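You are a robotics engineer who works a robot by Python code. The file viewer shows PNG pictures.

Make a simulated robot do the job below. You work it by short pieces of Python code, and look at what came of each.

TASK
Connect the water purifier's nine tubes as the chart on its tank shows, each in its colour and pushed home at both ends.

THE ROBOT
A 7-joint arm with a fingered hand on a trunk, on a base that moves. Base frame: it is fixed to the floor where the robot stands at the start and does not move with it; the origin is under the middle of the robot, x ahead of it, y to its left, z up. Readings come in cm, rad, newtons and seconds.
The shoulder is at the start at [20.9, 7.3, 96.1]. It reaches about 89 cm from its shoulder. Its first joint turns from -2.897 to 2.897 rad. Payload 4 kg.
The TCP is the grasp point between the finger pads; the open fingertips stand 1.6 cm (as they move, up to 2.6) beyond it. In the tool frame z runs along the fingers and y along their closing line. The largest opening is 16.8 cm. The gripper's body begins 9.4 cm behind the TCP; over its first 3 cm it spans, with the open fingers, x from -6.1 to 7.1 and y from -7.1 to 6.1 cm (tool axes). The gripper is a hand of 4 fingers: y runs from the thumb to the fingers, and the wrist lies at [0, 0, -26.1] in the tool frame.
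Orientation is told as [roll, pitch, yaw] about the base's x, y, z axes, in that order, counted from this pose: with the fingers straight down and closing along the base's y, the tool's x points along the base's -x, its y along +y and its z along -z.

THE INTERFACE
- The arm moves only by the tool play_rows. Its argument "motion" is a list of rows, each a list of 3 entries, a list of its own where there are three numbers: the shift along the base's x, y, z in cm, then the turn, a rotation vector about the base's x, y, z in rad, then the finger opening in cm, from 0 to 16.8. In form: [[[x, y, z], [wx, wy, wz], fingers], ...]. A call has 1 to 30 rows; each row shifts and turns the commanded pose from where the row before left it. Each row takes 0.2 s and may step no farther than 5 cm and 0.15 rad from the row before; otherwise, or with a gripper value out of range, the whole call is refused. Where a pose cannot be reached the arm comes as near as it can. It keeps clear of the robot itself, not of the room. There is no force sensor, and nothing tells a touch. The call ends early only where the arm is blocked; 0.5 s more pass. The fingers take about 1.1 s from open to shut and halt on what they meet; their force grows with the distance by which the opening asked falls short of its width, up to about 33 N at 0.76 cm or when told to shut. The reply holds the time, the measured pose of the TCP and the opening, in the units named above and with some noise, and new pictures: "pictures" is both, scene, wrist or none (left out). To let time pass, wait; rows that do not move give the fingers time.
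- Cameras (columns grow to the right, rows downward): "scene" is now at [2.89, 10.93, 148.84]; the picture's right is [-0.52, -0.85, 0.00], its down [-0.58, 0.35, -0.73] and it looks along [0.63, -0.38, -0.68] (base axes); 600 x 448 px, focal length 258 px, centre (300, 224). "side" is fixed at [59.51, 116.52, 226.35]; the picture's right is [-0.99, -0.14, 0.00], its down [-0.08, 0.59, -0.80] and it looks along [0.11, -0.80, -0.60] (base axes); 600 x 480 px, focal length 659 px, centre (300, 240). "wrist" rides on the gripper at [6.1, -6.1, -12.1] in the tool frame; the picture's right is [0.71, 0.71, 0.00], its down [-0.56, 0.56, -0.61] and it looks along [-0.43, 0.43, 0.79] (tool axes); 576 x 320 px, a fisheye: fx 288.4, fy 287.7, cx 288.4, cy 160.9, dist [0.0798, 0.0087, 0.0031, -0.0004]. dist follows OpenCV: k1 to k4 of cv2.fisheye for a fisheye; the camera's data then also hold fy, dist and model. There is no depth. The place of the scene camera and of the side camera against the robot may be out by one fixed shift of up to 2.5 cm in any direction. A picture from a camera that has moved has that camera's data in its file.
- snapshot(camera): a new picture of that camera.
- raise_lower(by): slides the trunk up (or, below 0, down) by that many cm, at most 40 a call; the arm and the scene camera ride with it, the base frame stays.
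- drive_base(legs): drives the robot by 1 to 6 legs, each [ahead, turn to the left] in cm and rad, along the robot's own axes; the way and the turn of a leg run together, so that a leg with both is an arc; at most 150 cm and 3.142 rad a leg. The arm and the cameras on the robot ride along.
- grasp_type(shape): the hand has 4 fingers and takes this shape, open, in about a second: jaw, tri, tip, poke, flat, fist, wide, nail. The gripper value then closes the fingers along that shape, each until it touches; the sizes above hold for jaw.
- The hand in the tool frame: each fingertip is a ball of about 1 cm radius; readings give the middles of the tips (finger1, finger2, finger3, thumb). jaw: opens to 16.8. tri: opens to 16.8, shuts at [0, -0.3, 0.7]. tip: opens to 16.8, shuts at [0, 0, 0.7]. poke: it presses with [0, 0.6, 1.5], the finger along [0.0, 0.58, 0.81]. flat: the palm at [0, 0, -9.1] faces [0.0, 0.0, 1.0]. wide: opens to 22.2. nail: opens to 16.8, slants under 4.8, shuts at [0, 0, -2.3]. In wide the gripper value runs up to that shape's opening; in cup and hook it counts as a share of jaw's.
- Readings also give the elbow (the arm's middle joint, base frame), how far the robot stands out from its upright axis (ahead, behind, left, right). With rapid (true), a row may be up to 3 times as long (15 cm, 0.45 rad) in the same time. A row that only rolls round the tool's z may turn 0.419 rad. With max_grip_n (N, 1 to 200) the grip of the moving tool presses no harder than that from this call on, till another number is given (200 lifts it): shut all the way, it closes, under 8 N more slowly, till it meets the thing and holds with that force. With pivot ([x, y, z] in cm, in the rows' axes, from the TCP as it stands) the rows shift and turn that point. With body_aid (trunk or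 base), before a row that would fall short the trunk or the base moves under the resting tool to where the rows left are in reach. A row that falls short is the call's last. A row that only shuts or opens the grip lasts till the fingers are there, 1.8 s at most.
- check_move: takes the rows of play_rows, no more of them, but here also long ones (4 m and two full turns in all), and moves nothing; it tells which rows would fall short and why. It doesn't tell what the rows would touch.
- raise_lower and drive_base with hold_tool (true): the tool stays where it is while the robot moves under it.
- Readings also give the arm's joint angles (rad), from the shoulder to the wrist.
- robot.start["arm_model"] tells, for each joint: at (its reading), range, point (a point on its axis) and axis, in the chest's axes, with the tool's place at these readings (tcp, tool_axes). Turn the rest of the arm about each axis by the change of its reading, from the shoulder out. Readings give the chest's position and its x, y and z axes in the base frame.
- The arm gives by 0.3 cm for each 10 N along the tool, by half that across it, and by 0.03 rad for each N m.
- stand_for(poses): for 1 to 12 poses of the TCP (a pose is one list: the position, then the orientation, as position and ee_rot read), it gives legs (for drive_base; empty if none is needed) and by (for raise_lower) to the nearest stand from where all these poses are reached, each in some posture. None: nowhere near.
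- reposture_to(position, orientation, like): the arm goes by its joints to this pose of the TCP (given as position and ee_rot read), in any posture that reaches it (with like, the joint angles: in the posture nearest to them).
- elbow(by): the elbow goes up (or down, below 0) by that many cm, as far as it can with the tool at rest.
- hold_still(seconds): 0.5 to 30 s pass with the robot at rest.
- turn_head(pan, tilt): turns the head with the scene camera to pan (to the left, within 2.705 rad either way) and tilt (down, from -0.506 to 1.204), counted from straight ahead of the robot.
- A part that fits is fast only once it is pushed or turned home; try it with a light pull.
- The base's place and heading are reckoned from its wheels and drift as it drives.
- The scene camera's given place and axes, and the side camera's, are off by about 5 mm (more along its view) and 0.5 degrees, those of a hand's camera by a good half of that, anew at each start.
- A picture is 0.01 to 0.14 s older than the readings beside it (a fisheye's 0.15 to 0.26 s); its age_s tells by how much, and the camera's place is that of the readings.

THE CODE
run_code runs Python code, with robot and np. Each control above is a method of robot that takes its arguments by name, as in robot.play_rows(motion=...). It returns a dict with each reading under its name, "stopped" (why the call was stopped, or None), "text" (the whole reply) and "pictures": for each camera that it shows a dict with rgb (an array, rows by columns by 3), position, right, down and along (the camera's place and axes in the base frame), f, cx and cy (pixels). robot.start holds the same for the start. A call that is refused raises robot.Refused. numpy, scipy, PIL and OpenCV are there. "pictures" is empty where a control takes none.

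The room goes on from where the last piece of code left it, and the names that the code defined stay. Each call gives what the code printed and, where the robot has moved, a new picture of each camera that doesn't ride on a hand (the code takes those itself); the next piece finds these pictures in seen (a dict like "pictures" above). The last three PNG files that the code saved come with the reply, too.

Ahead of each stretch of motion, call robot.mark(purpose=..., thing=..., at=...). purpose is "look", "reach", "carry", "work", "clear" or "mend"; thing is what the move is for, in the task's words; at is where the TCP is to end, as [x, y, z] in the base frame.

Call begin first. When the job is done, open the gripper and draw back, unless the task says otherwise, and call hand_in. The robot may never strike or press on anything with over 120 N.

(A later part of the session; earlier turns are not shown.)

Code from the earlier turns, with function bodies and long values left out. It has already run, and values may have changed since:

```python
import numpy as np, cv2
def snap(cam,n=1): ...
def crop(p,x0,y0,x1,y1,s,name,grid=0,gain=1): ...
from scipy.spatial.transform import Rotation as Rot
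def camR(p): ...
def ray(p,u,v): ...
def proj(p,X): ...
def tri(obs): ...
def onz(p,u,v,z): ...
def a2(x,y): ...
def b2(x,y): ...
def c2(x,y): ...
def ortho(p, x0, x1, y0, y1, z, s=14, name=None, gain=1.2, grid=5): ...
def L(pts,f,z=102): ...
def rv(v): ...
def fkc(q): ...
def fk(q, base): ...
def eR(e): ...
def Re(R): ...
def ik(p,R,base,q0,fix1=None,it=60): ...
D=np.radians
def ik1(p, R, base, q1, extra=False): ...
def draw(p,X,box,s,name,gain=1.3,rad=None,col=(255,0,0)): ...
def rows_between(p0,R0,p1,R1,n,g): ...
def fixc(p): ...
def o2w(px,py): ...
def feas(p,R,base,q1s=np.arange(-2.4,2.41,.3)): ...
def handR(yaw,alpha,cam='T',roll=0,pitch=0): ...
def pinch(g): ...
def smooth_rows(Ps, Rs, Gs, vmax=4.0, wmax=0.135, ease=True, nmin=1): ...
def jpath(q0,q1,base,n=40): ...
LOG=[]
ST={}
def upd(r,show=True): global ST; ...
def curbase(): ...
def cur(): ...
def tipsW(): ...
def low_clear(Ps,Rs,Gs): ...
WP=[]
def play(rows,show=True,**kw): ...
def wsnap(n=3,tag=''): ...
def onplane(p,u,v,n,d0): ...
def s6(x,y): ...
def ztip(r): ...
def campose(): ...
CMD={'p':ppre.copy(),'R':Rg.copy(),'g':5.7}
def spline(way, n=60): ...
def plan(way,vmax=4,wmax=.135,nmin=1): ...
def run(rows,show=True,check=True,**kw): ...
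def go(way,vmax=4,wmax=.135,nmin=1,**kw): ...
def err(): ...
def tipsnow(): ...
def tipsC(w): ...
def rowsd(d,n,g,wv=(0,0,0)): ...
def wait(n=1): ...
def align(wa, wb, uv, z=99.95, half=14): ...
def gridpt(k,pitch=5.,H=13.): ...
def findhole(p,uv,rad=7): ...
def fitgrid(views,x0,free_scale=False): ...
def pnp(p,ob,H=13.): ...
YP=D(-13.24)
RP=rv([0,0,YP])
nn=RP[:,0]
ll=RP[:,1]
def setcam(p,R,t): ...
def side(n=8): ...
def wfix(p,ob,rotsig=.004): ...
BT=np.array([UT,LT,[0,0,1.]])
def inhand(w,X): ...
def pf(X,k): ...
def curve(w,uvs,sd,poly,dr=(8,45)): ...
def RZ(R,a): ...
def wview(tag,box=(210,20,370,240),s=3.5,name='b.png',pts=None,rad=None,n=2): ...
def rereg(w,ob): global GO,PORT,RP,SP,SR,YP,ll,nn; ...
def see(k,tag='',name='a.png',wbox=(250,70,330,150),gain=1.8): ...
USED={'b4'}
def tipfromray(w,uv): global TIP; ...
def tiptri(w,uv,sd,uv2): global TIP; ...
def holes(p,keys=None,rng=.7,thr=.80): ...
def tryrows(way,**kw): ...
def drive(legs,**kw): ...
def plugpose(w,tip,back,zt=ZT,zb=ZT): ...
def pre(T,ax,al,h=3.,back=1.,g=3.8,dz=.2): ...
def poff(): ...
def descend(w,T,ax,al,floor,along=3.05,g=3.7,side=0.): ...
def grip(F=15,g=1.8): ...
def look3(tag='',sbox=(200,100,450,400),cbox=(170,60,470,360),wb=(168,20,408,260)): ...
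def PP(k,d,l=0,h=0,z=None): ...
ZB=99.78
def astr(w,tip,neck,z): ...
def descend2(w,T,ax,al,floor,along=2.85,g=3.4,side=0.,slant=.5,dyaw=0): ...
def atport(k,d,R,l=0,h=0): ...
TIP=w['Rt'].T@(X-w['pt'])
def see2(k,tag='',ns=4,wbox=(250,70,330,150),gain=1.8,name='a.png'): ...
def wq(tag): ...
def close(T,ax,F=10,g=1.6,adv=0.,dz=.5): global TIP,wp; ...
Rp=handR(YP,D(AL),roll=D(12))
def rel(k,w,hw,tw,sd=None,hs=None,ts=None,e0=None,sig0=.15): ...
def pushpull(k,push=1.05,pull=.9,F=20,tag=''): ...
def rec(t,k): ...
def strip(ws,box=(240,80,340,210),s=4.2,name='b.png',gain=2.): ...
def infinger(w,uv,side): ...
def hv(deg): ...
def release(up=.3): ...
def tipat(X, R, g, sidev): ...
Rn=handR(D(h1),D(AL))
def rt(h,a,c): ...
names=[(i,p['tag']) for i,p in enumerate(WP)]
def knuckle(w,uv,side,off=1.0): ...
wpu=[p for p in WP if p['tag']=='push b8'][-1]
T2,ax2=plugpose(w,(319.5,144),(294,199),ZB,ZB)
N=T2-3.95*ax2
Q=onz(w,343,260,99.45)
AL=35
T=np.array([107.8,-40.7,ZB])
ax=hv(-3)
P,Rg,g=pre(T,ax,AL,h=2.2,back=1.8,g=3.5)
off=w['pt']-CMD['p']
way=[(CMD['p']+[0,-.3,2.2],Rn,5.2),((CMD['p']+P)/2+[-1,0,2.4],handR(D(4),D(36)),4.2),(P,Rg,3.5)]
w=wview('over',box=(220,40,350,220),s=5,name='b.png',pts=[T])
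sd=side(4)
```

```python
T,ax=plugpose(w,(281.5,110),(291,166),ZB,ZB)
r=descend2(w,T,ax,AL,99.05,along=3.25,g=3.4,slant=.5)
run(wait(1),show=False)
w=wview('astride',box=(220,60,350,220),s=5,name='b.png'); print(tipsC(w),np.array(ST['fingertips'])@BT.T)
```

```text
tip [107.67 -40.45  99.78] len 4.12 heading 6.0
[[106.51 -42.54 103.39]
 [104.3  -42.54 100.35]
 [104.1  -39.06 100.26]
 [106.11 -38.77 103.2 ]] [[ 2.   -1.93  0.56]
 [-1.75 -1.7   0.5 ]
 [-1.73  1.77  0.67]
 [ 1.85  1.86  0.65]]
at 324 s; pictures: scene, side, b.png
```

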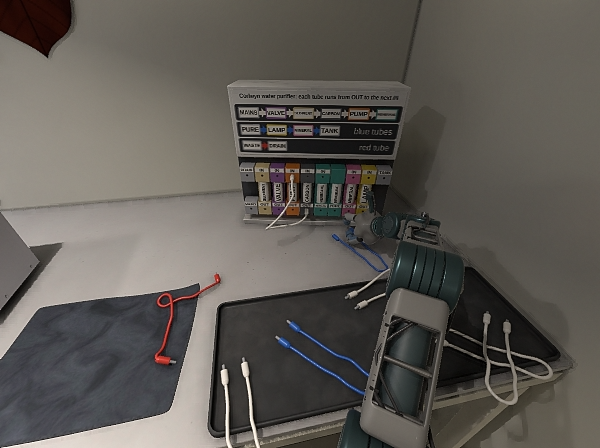

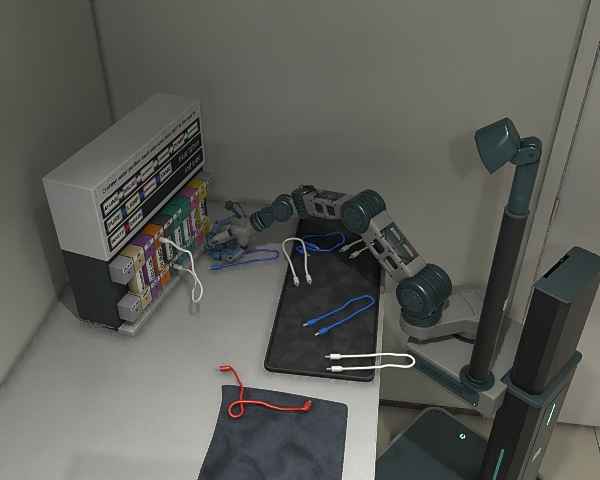

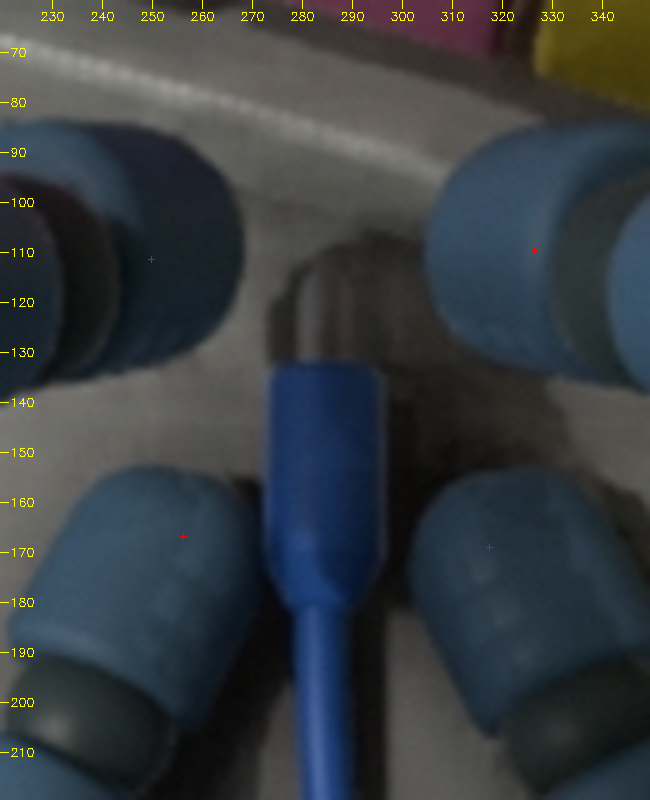

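```python
T,ax=astr(w,(285,116.5),(284.5,181),ZB)
AXH=close(T,ax,F=15,g=1.6,adv=.03,dz=.62)
Rp=handR(YP,D(AL),roll=D(12))
p0=CMD['p'].copy(); g=CMD['g']
robot.mark(purpose='carry',thing='blue tube into LAMP OUT',at=list(atport('b8',-1,Rp)))
way=[(p0-.5*nn+[0,0,2.2],CMD['R'],g),(atport('b8',1.5,Rp,h=-.5,l=.5),Rp,g),(atport('b8',.85,Rp),Rp,g)]
r=run(plan(way,2.0)+wait(1),show=False)
w,sd=see2('b8','near b8',wbox=(240,90,340,190))
crop(wp,240,90,340,190,5.6,'b.png',10,1.8)
```

```text
tip [107.66 -40.34  99.78] len 4.12 heading 5.6
along 3.48 lat 0.12 h 0.52
along 3.23 h 0.18 g 2.71 [[0.41, -0.45, -0.13], [-1.33, -1.3, 0.42], [-1.22, 1.32, 0.44], [0.91, 0.96, 0.16]] TIP [0.33 0.01 3.25] [287.24 113.23]
near b8 ['b5', 'b8'] res 0.0 tip [-0.72 -0.06  0.05] off cmd [ 0.14 -0.05  0.05] chest [ 0.07 -0.09  0.41] g 2.7 [[0.41, -0.45, -0.13], [-1.33, -1.3, 0.42], [-1.22, 1.32, 0.44], [0.91, 0.96, 0.16]]
at 329 s; pictures: scene, side, a.png, b.png
```

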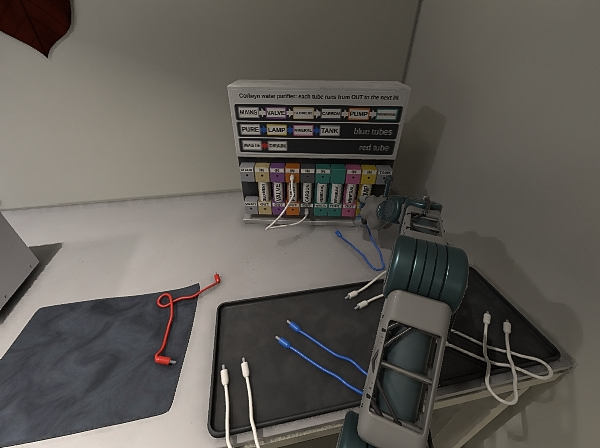

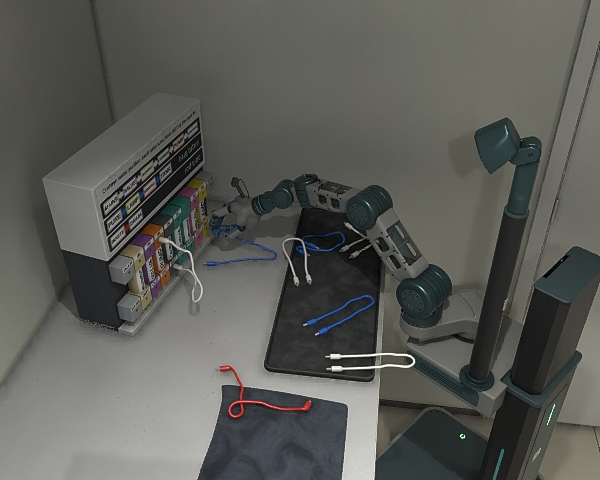

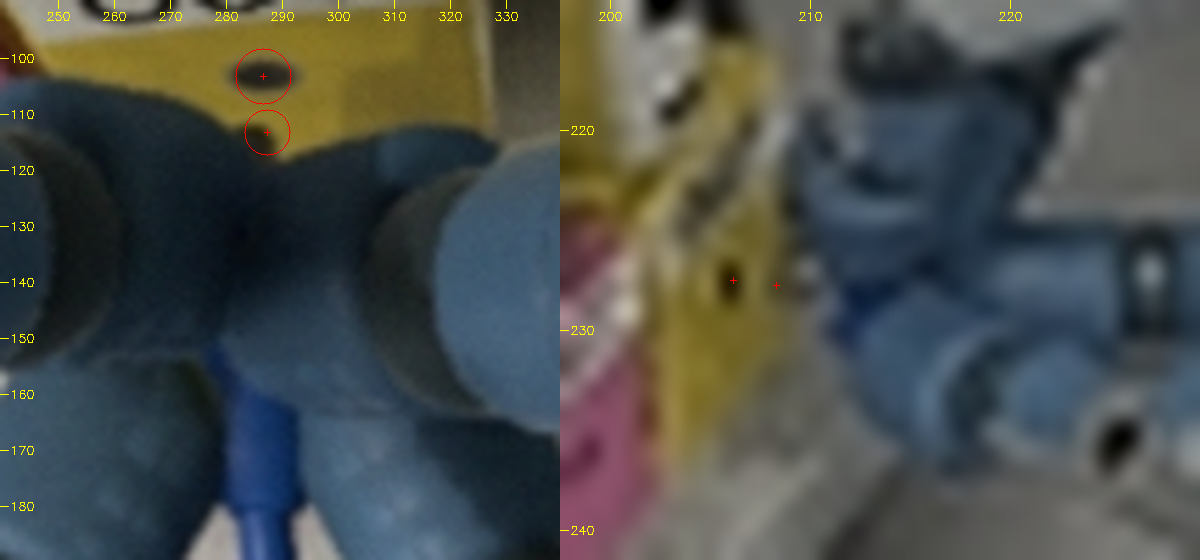

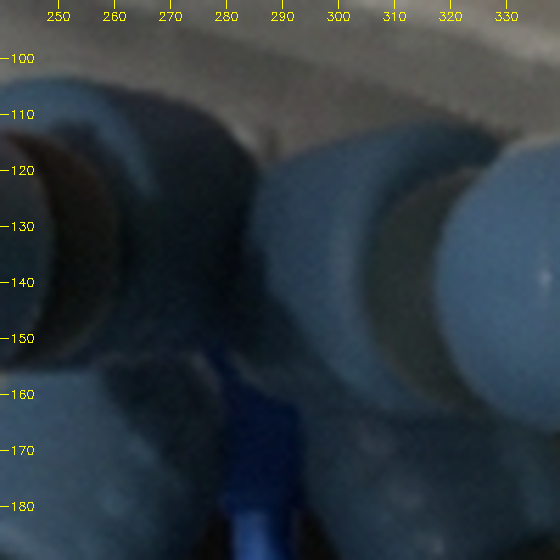

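```python
e=rel('b8',w,(286.6,103.2),(284.5,116.3),e0=[0,0,.0],sig0=.01)
tipfromray(w,(284.5,116.3)); print(BT@TIP)
robot.mark(purpose='work',thing='push blue plug home in LAMP OUT',at=list(atport('b8',-1.05,Rp)))
d1=RP@np.array([.3,-e[1],-e[2]]); d2=nn*(-e[0]-.3+.6)
r=run(rowsd(d1,1,g)+rowsd(d2,3,g)+wait(1),show=False,check=False)
w1=rec('in','b8')
def push2(dist,pitch,F=22,n=3):
    f=np.array(ST['fingertips']); m=CMD['R']@((f[1]+f[2])/2); g=CMD['g']; wv=-ll*D(pitch); d=nn*dist+m-rv(wv)@m
    run(rowsd(d,n,g,wv)+wait(1),show=False,check=False,max_grip_n=F)
if abs(RP.T@(w1['pt']-CMD['p']))[0]<.3:
    push2(1.05,3); w2=rec('push','b8'); strip([w,w1,w2])
else: strip([w,w1])
```

```text
rel [-0.88  0.13  0.  ] [0. 0. 0.]
[0.17 0.17 3.15]
in tip [ 0.39 -0.22 -0.25] off [-0.06 -0.27 -0.19] chest [ 0.02 -0.08  0.41] g 2.7 [[0.41, -0.45, -0.13], [-1.33, -1.3, 0.42], [-1.22, 1.32, 0.44], [0.91, 0.96, 0.16]]
push tip [ 1.25 -0.08  0.02] off [-0.26 -0.14 -0.07] chest [ 0.03 -0.09  0.39] g 2.72 [[0.49, -0.41, -0.18], [-1.22, -1.12, 0.46], [-1.22, 1.2, 0.45], [0.82, 0.86, 0.1]]
at 332 s; pictures: scene, side, b.png
```

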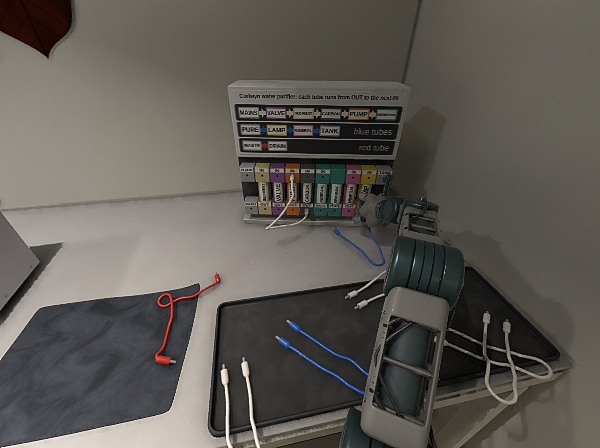

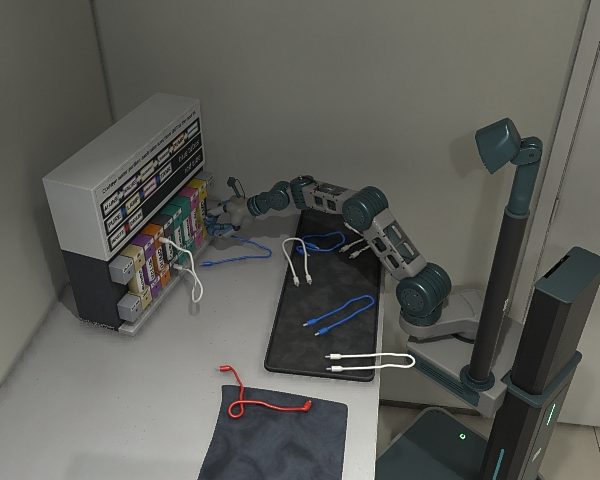

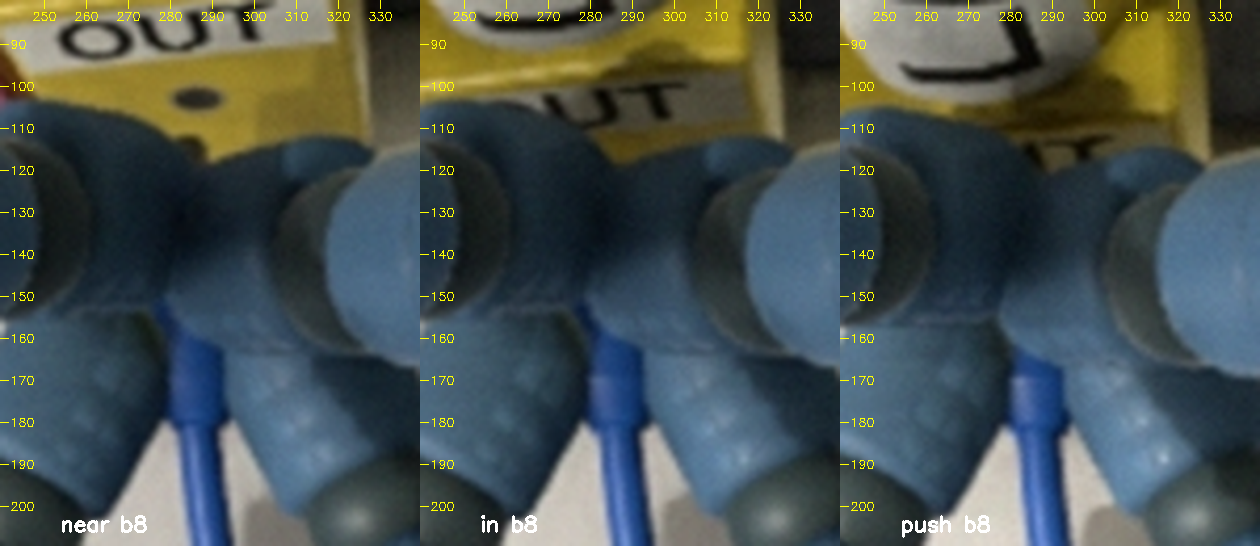

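```python
g=CMD['g']
run(rowsd(nn*.35,1,g)+wait(1),show=False,check=False); w1=rec('push2','b8')
o=(RP.T@(w1['pt']-CMD['p']))[0]
run(rowsd(nn*(o-.22),2,g)+wait(1),show=False,check=False); w2=rec('pull','b8')
robot.mark(purpose='clear',thing='blue plug in LAMP OUT',at=list(CMD['p']-2*nn))
run(rowsd(nn*.1,1,3.4)+rowsd(-nn*1.2+[0,0,.3],1,3.6)+wait(1),show=False,check=False,max_grip_n=15); w3=rec('open','b8')
strip([w1,w2,w3],box=(235,70,345,200),s=4)
sd=side(6); crop(sd,180,205,290,290,9,'a.png',10,1.3)
```

```text
push2 tip [ 1.3  -0.1   0.07] off [-0.55 -0.16 -0.01] chest [-0.13 -0.02  0.57] g 2.73 [[0.49, -0.41, -0.18], [-1.22, -1.12, 0.46], [-1.22, 1.2, 0.45], [0.84, 0.88, -0.01]]
pull tip [ 1.2  -0.09  0.14] off [ 0.1  -0.14  0.03] chest [ 0.02 -0.05  0.42] g 2.72 [[0.49, -0.41, -0.18], [-1.22, -1.12, 0.46], [-1.22, 1.2, 0.45], [0.84, 0.88, -0.01]]
open tip [-0.13 -0.16  0.45] off [-0.13 -0.22  0.05] chest [ 0.03 -0.14  0.55] g 1.88 [[0.69, -0.73, 0.31], [-0.91, -0.95, 0.44], [-0.99, 0.99, 0.33], [1.03, 0.99, 0.37]]
at 338 s; pictures: scene, side, b.png, a.png
```

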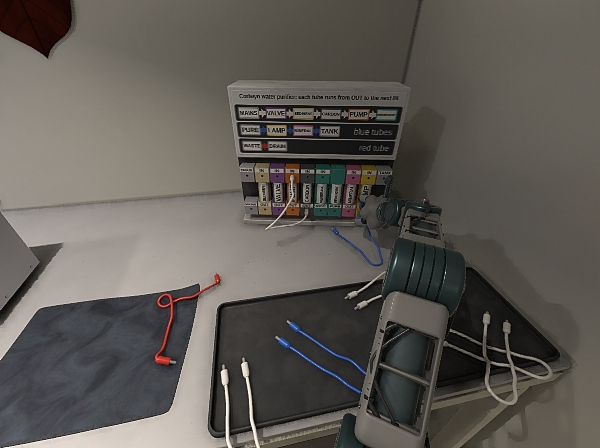

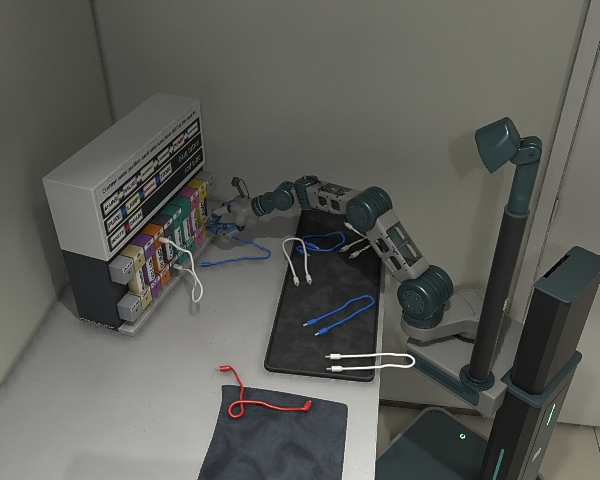

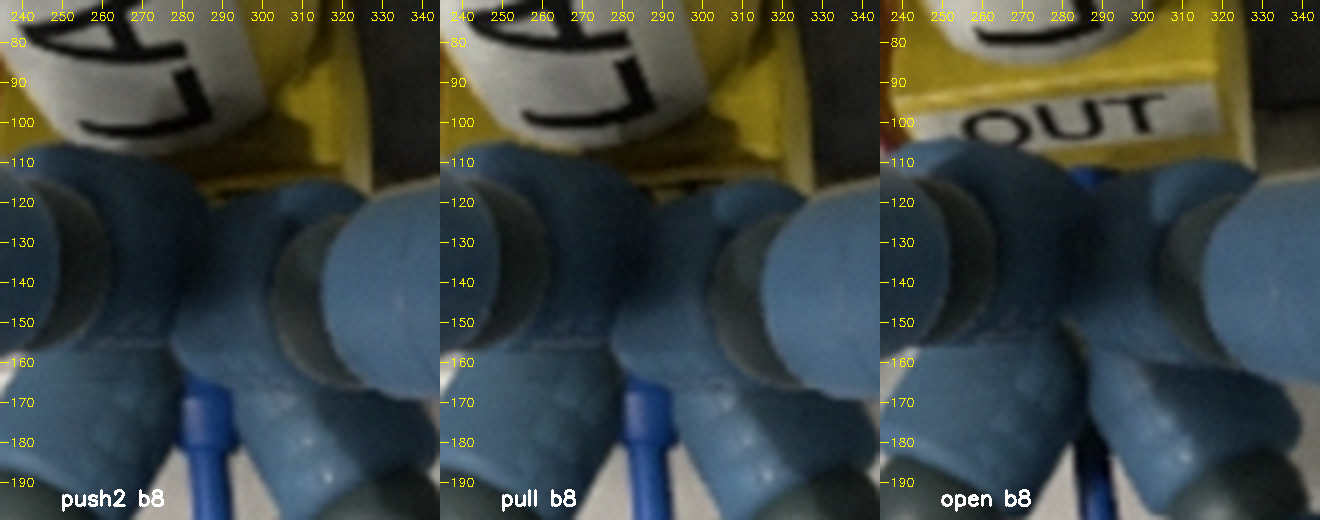

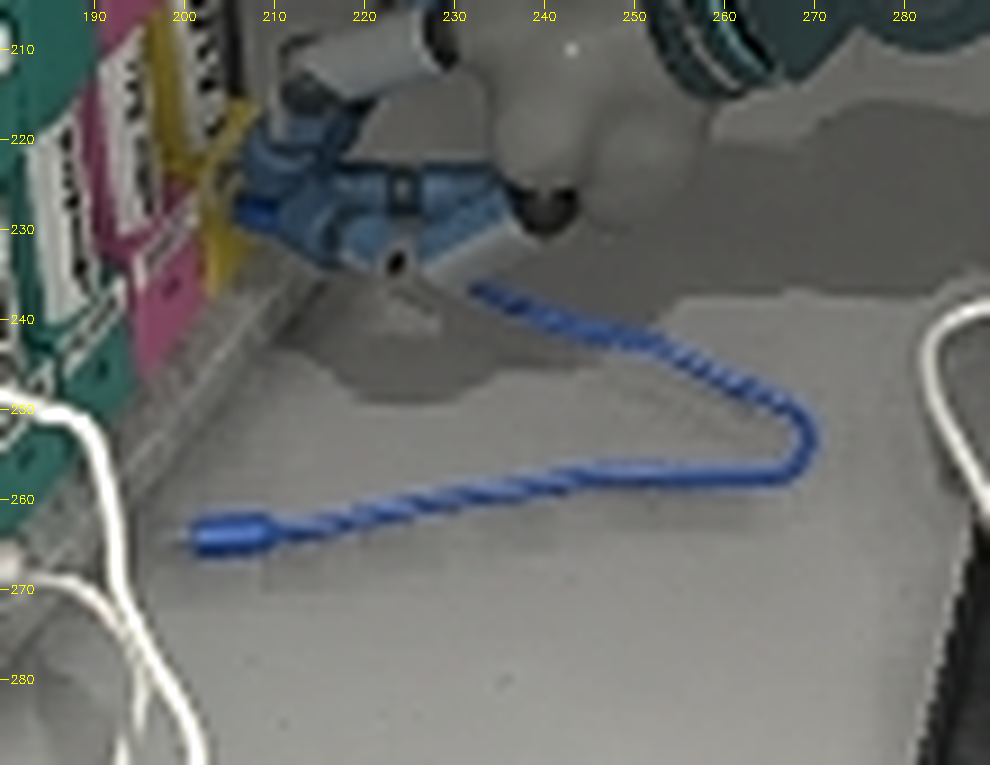

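```python
print(LOG[-1]['text'][:300])
run(rowsd([0,0,0],1,4.6)+wait(0),show=False,check=False); w3=rec('open','b8')
strip([w3],box=(215,60,365,220),s=4)
ortho(sd,92,112,-46,-24,ZB,36,'a.png',grid=2)
```

```text
t: 337.8
position: [104.84, -44.46, 107.93]
ee_rot: [-0.952, 0.452, 1.778]
gripper_width: 1.88
shape: jaw
fingertips: [[1.0, 0.03, 0.31], [0.03, 1.32, 0.44], [-1.4, 0.0, 0.33], [0.03, -1.43, 0.37]]
joint angles: [-1.08, 1.044, 0.721, 1.208, -0.442, 0.232, 2.428]
elbow: [58.47, -29.73, 127.91]
joints
open tip [ 0.09 -0.02  0.51] off [ 0.09 -0.08  0.09] chest [ 0.07 -0.14  0.55] g 4.64 [[2.31, -2.28, 0.72], [-2.29, -2.26, 0.67], [-2.23, 2.22, 0.7], [2.25, 2.18, 0.59]]
at 339 s; pictures: scene, side, b.png, a.png
```

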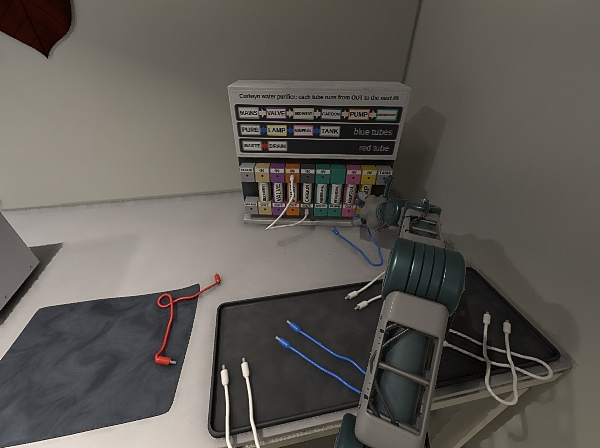

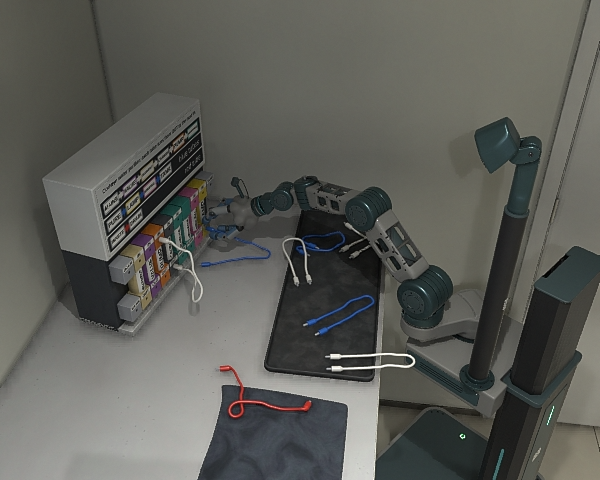

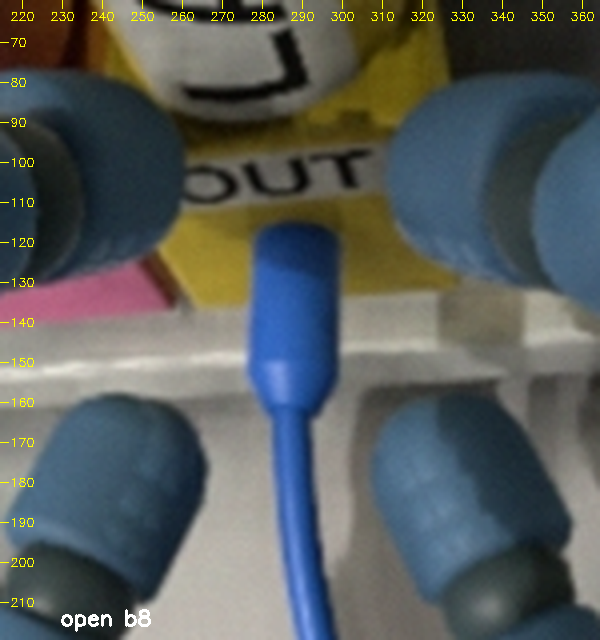

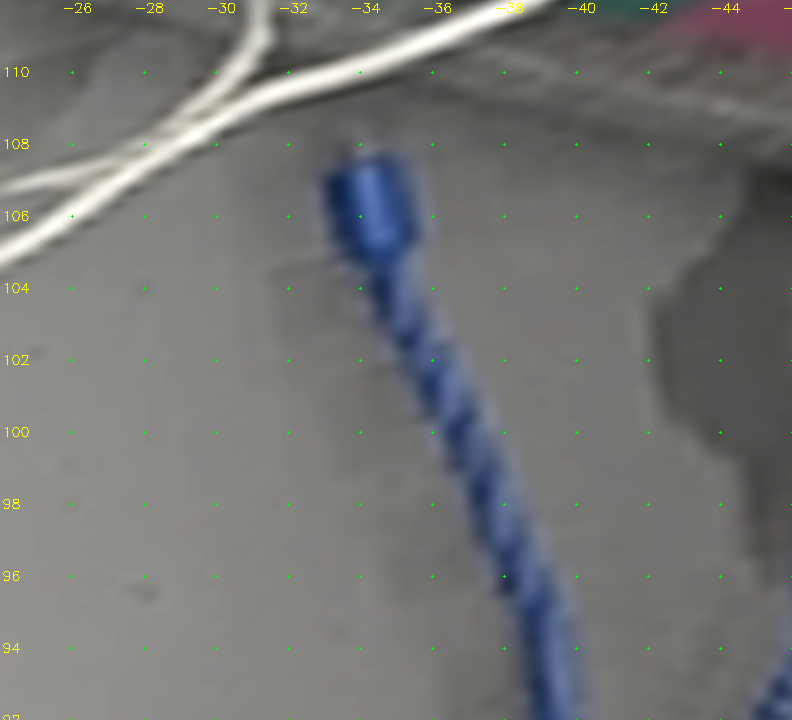

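```python
USED.add('b8')
T=np.array([108.5,-33.7,ZB]); ax=hv(12); AL=35
P,Rg,g=pre(T,ax,AL,h=2.2,back=1.8,g=3.5)
robot.mark(purpose='reach',thing='second plug of the blue tube',at=list(P))
way=[(CMD['p']-2*nn+[0,0,2.0],handR(D(-12),D(33),roll=D(9)),4.4),((CMD['p']+P)/2+[-1.8,1.5,3],handR(D(3),D(35)),3.9),(P,Rg,3.5)]
r=go(way,vmax=2.6); run(wait(1),show=False)
w=wview('over',box=(220,40,350,220),s=5,name='b.png',pts=[T])
```

```text
t 340.9 p [103.98, -34.86, 103.77] e [-0.785, 0.619, 2.301] g 3.41 q [-1.105, 1.04, 0.747, 1.265, -0.646, 0.278, 2.033] chest [22.19, -21.44, 110.32]
at 341 s; pictures: scene, side, b.png
```

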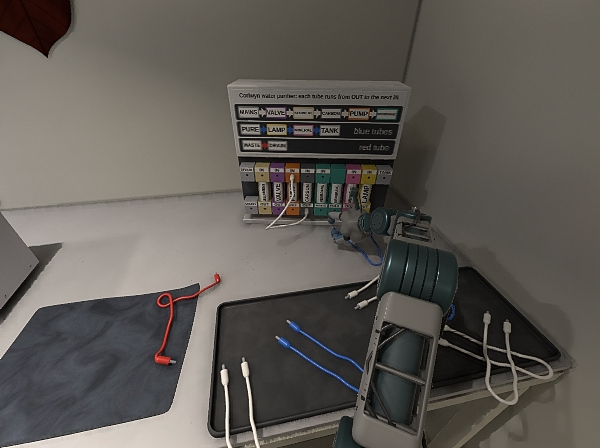

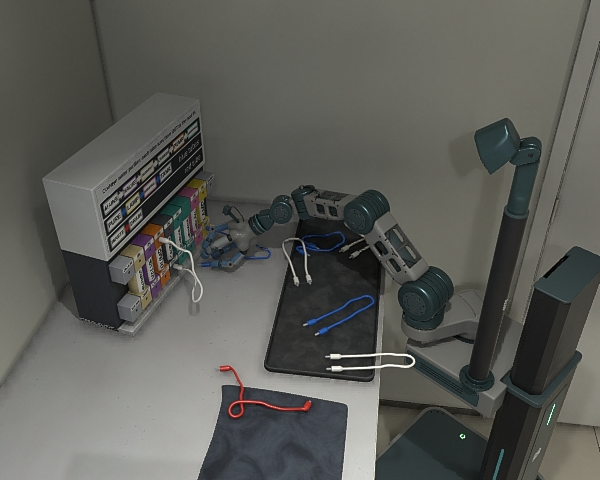

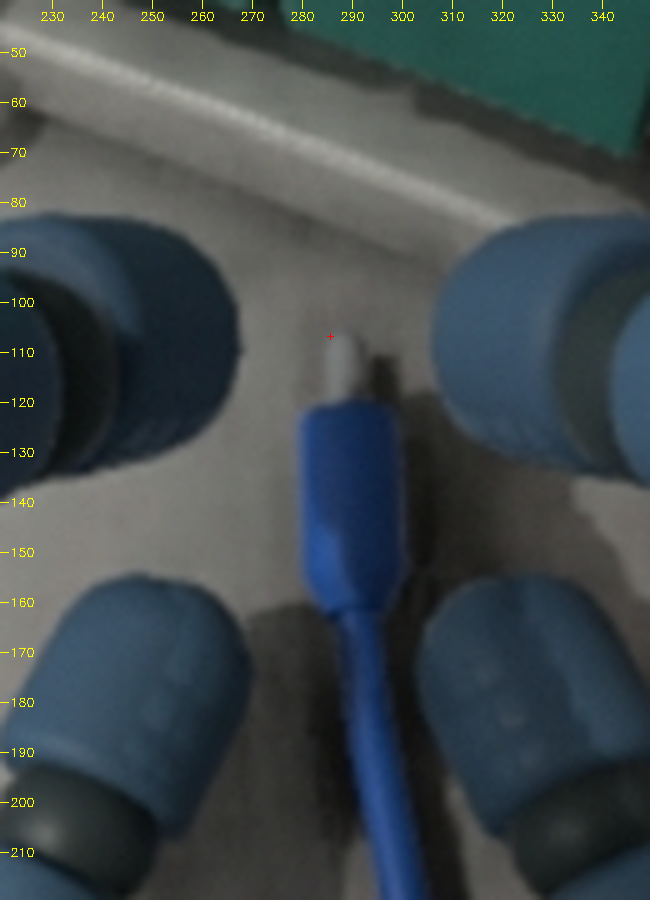

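```python
T,ax=plugpose(w,(288.5,109.5),(291.5,162),ZB,ZB)
r=descend2(w,T,ax,AL,99.0,along=3.25,g=3.4,slant=.5)
run(wait(1),show=False)
w=wview('astride',box=(220,60,350,220),s=5,name='b.png'); print(tipsC(w),np.array(ST['fingertips'])@BT.T)
for ro in (0,12,20):
    R_=handR(YP,D(AL),roll=D(ro)); f=feas(atport('t7',-1.8,R_),R_,curbase()); print(ro,[(float(a),float(b)) for a,b,c in f[:5]])
```

```text
tip [108.33 -33.94  99.78] len 3.84 heading 14.9
[[107.66 -36.19 103.02]
 [105.54 -36.66 100.05]
 [104.56 -33.15 100.1 ]
 [106.73 -32.45 103.01]] [[ 1.83 -1.93  0.7 ]
 [-1.85 -1.83  0.63]
 [-1.82  1.82  0.57]
 [ 1.87  1.92  0.76]]
0 [(0.72, -0.6), (0.69, -0.3), (0.55, -0.9), (0.43, -0.0)]
12 [(0.75, -0.3), (0.73, -0.6), (0.58, -0.0), (0.49, -0.9)]
20 [(0.77, -0.3), (0.72, -0.6), (0.65, -0.0), (0.41, -0.9), (-0.26, 0.3)]
at 343 s; pictures: scene, side, b.png
```

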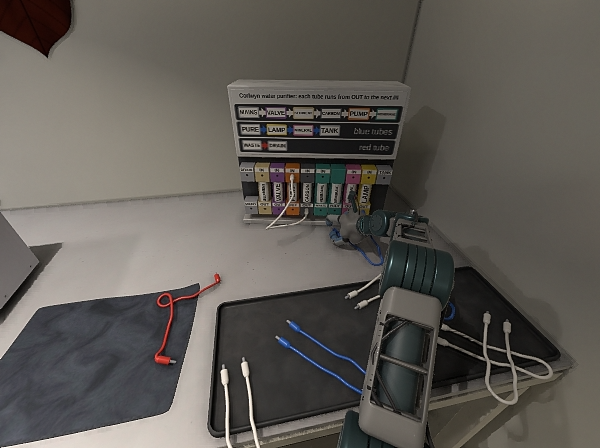

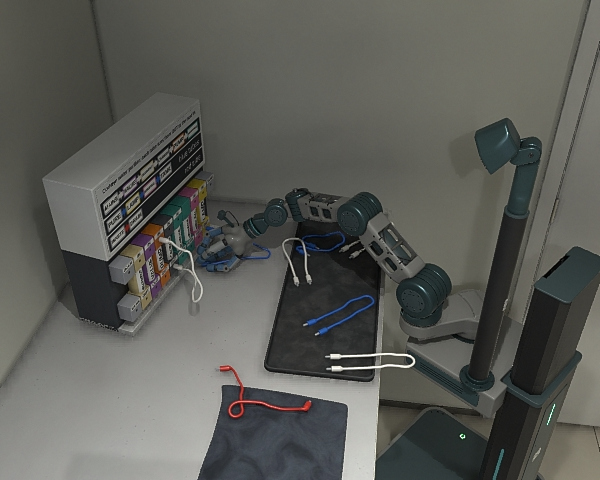

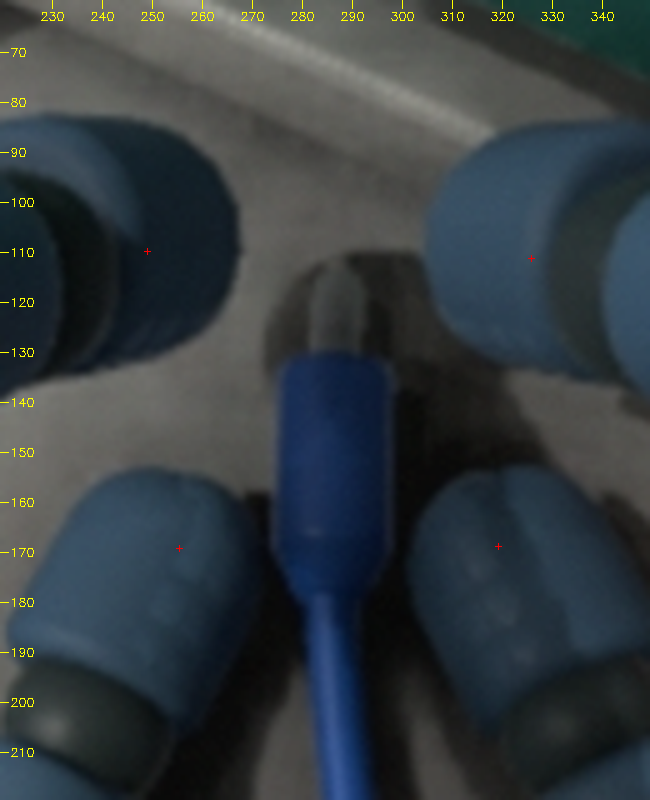

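```python
T,ax=astr(w,(287,115),(286,178),ZB)
AXH=close(T,ax,F=15,g=1.6,adv=.03,dz=.5)
k='t7'; Rp=handR(YP,D(AL),roll=D(12))
p0=CMD['p'].copy(); g=CMD['g']
robot.mark(purpose='carry',thing='blue tube into MINERAL IN',at=list(atport(k,-1,Rp)))
way=[(p0-.8*nn+[0,0,2.4],CMD['R'],g),(atport(k,3,Rp,h=-6,l=1.5),handR(D(-6),D(AL),roll=D(8)),g),(atport(k,1.8,Rp,h=-.6),Rp,g),(atport(k,.85,Rp),Rp,g)]
r=run(plan(way,3.0)+wait(2),show=False)
w,sd=see2(k,'near '+k,wbox=(240,90,340,190))
```

```text
tip [108.48 -33.95  99.78] len 4.01 heading 14.3
along 3.55 lat 0.07 h 0.3
along 3.4 h 0.27 g 2.84 [[0.57, -0.56, -0.06], [-1.24, -1.29, 0.41], [-1.27, 1.29, 0.43], [0.94, 0.9, 0.08]] TIP [ 0.46 -0.04  3.37] [288.03 110.22]
near t7 ['t7', 't8', 't9'] res 0.01 tip [-0.81  0.01  0.07] off cmd [0.04 0.01 0.08] chest [ 0.12 -0.27  0.24] g 2.83 [[0.57, -0.56, -0.06], [-1.24, -1.29, 0.41], [-1.27, 1.29, 0.43], [0.94, 0.9, 0.08]]
at 348 s; pictures: scene, side, a.png
```

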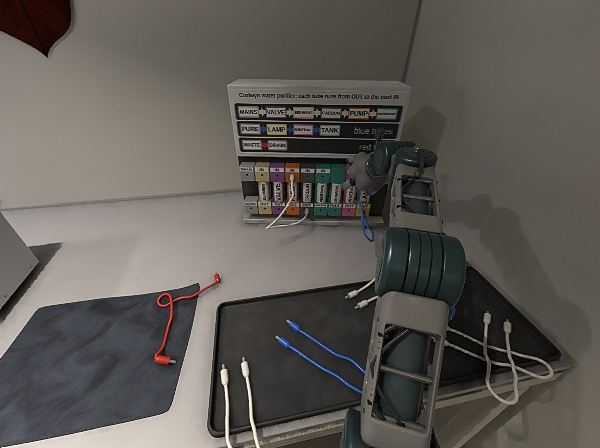

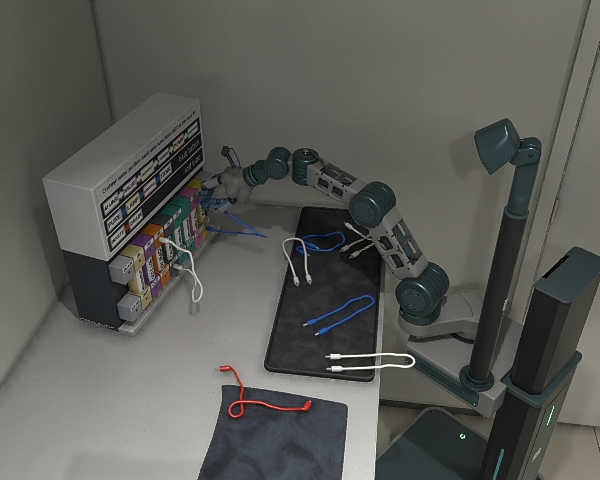

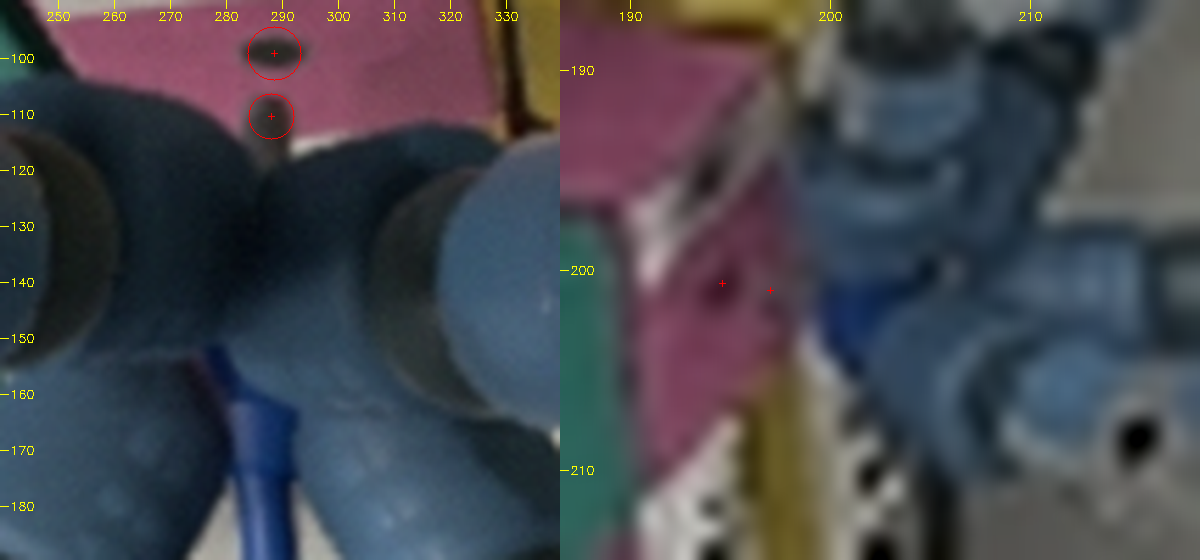

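```python
def insert(k,e,thing,pitch=2,F=22,extra=1.2):
    g=CMD['g']
    robot.mark(purpose='work',thing=thing,at=list(CMD['p']+nn*(1.1-e[0])))
    d1=RP@np.array([.3,-e[1],-e[2]]); d2=nn*(-e[0]-.3+.55)
    run(rowsd(d1,1,g)+rowsd(d2,3,g)+wait(1),show=False,check=False); w1=rec('in',k)
    return w1
def seat(k,dist=1.15,pitch=2,F=22):
    g=CMD['g']; push2(dist,pitch,F); w2=rec('push',k); o=(RP.T@(w2['pt']-CMD['p']))[0]
    if o>-.35:
        run(rowsd(nn*.35,1,g)+wait(1),show=False,check=False); w2=rec('push2',k); o=(RP.T@(w2['pt']-CMD['p']))[0]
    run(rowsd(nn*(o-.3),2,g)+wait(1),show=False,check=False); w3=rec('pull',k); return w2,w3
def letgo(k,thing,g=4.6):
    robot.mark(purpose='clear',thing=thing,at=list(CMD['p']-1.2*nn+[0,0,.4]))
    run(rowsd([0,0,0],1,g)+rowsd(-nn*1.2+[0,0,.4],1,g)+wait(1),show=False,check=False); return rec('open',k)
e=rel(k,w,(288.6,99),(287.5,111),sd,(194.4,200.9),(197.2,201.3),e0=[0,0,.05],sig0=.1)
tipfromray(w,(287.5,111))
w1=insert(k,e,'push blue plug home in MINERAL IN')
strip([w,w1])
```

```text
rel [-0.87  0.04  0.08] [ 0.1  0.2 -0.6  0.1  0.3]
in tip [ 0.44 -0.23 -0.12] off [-0.09 -0.22 -0.01] chest [ 0.11 -0.27  0.24] g 2.83 [[0.57, -0.56, -0.06], [-1.24, -1.29, 0.41], [-1.27, 1.29, 0.43], [0.94, 0.9, 0.08]]
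at 349 s; pictures: scene, side, b.png
```

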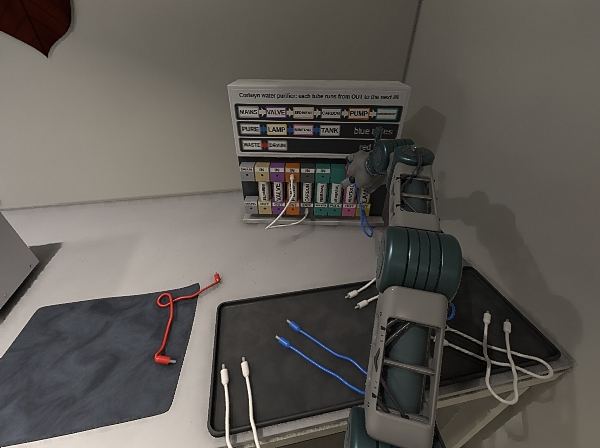

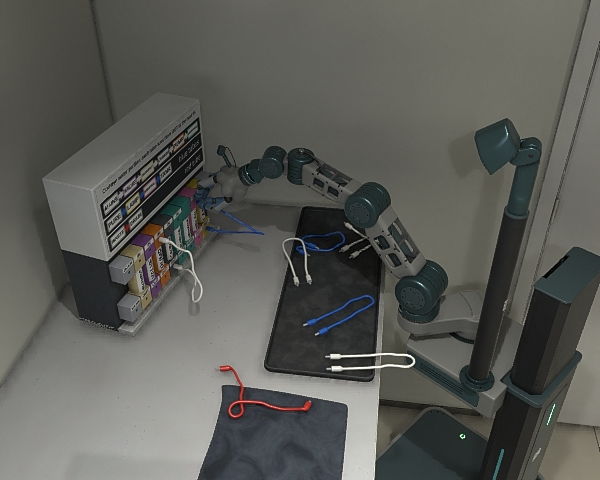

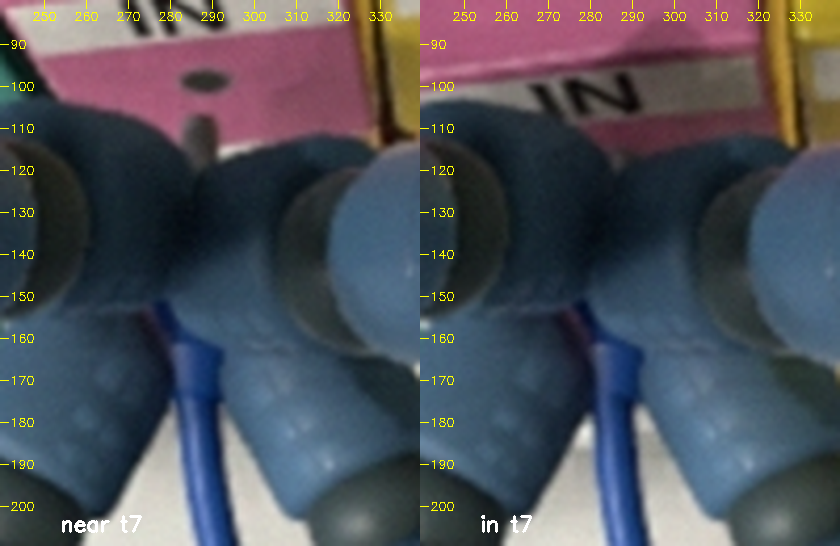

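```python
w2,w3=seat(k,1.2,1,20)
w4=letgo(k,'blue plug in MINERAL IN')
strip([w2,w3,w4],box=(235,70,345,200),s=4)
sd=side(6); crop(sd,150,150,290,290,6.5,'a.png',10,1.3)
```

```text
push tip [ 1.4  -0.21 -0.01] off [-0.32 -0.21  0.05] chest [-0.12 -0.14  0.24] g 2.94 [[0.33, -0.4, -0.24], [-1.12, -1.2, 0.32], [-1.16, 1.26, 0.24], [0.82, 0.86, -0.02]]
push2 tip [ 1.35 -0.27  0.05] off [-0.72 -0.27  0.13] chest [-0.22 -0.22  0.27] g 2.94 [[0.33, -0.4, -0.24], [-1.12, -1.2, 0.32], [-1.16, 1.26, 0.24], [0.82, 0.86, -0.02]]
pull tip [ 1.17 -0.29  0.17] off [ 0.09 -0.29  0.2 ] chest [ 0.11 -0.13  0.3 ] g 2.68 [[0.33, -0.4, -0.24], [-1.17, -1.2, 0.38], [-1.16, 1.26, 0.24], [0.89, 0.83, 0.12]]
open tip [-0.07 -0.36  0.36] off [ 0.06 -0.36 -0.01] chest [ 0.11 -0.12  0.3 ] g 1.71 [[0.85, -0.96, 0.35], [-0.93, -0.98, 0.37], [-0.88, 0.78, 0.34], [1.02, 0.96, 0.47]]
at 357 s; pictures: scene, side, b.png, a.png
```

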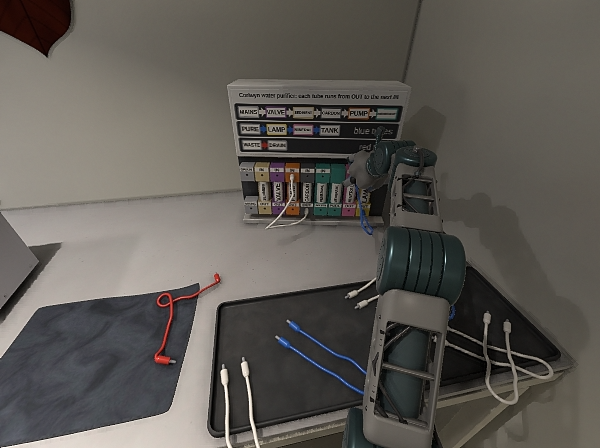

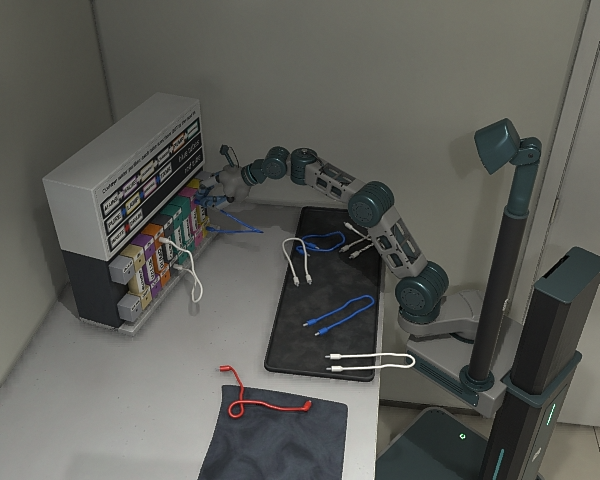

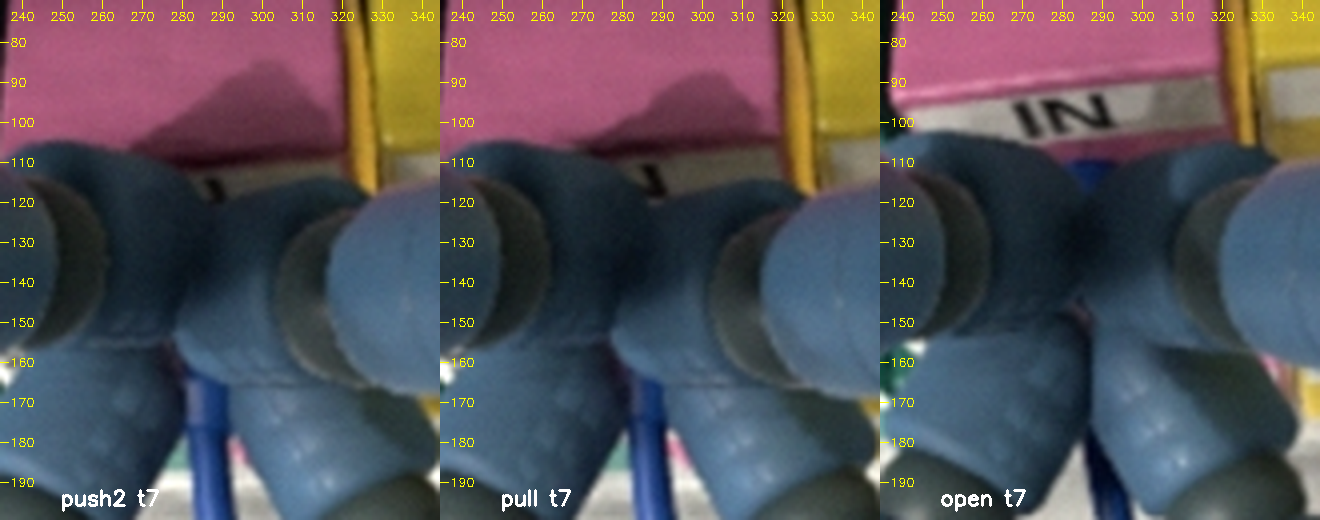

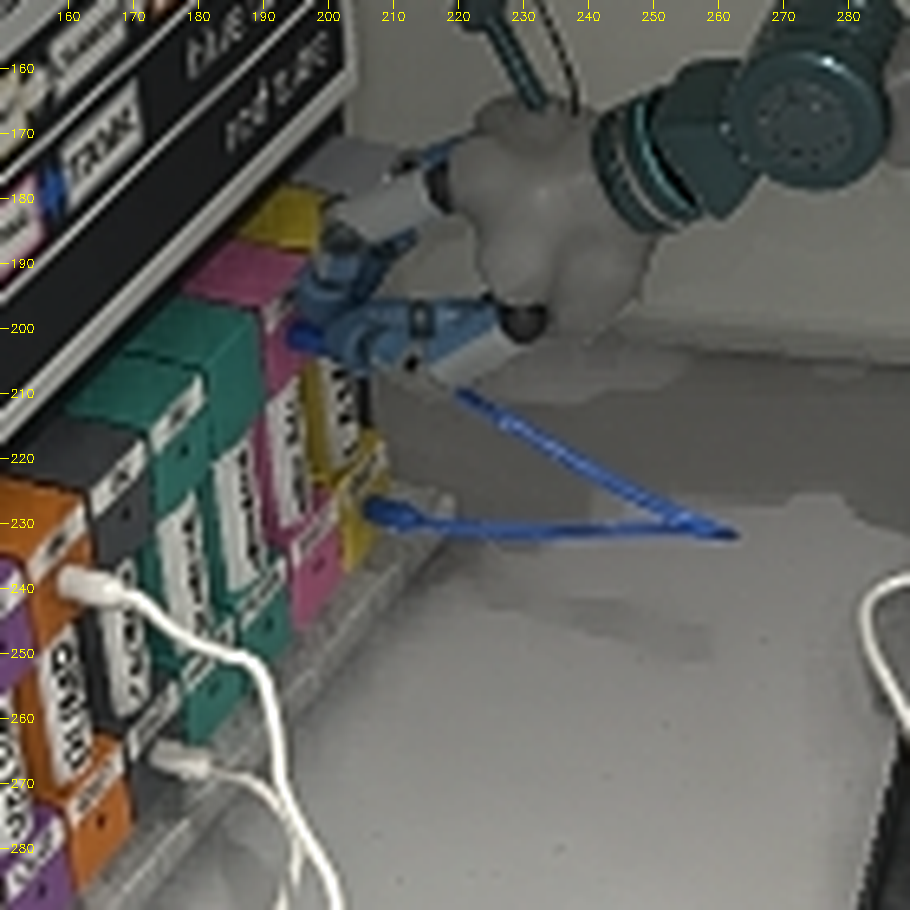

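```python
USED.add('t7')
def wg(n,g): return rowsd([0,0,0],n,g)
def letgo(k,thing,g=4.2):
    robot.mark(purpose='clear',thing=thing,at=list(CMD['p']-1.2*nn+[0,0,.4]))
    run(rowsd([0,0,0],1,g)+rowsd(-nn*1.2+[0,0,.4],1,g)+wg(1,g),show=False,check=False); return rec('open',k)
p0=CMD['p'].copy()
robot.mark(purpose='clear',thing='blue tube',at=list(p0-7*nn+[0,0,4]))
run(rowsd([0,0,0],1,4.2),show=False,check=False); w4=wq('open t7')
r=go([(p0-2*nn+[0,0,1.6],CMD['R'],4.2),(p0-7*nn+[0,0,4],handR(YP,D(35)),4.2)],vmax=2.5); run(wait(1),show=False)
w=wsnap(2,'Bb done'); sd=side(6); sc=snap('scene',2)
crop(w,60,0,520,320,2.8,'b.png',20,1.4); crop(sd,150,150,350,320,5.5,'a.png',10,1.3)
```

```text
t 359.1 p [99.02, -37.83, 124.82] e [-0.792, 0.616, 1.855] g 4.18 q [-1.176, 0.99, 0.349, 1.138, -0.234, 0.691, 2.381] chest [22.04, -21.44, 110.43]
at 359 s; pictures: scene, side, b.png, a.png
```

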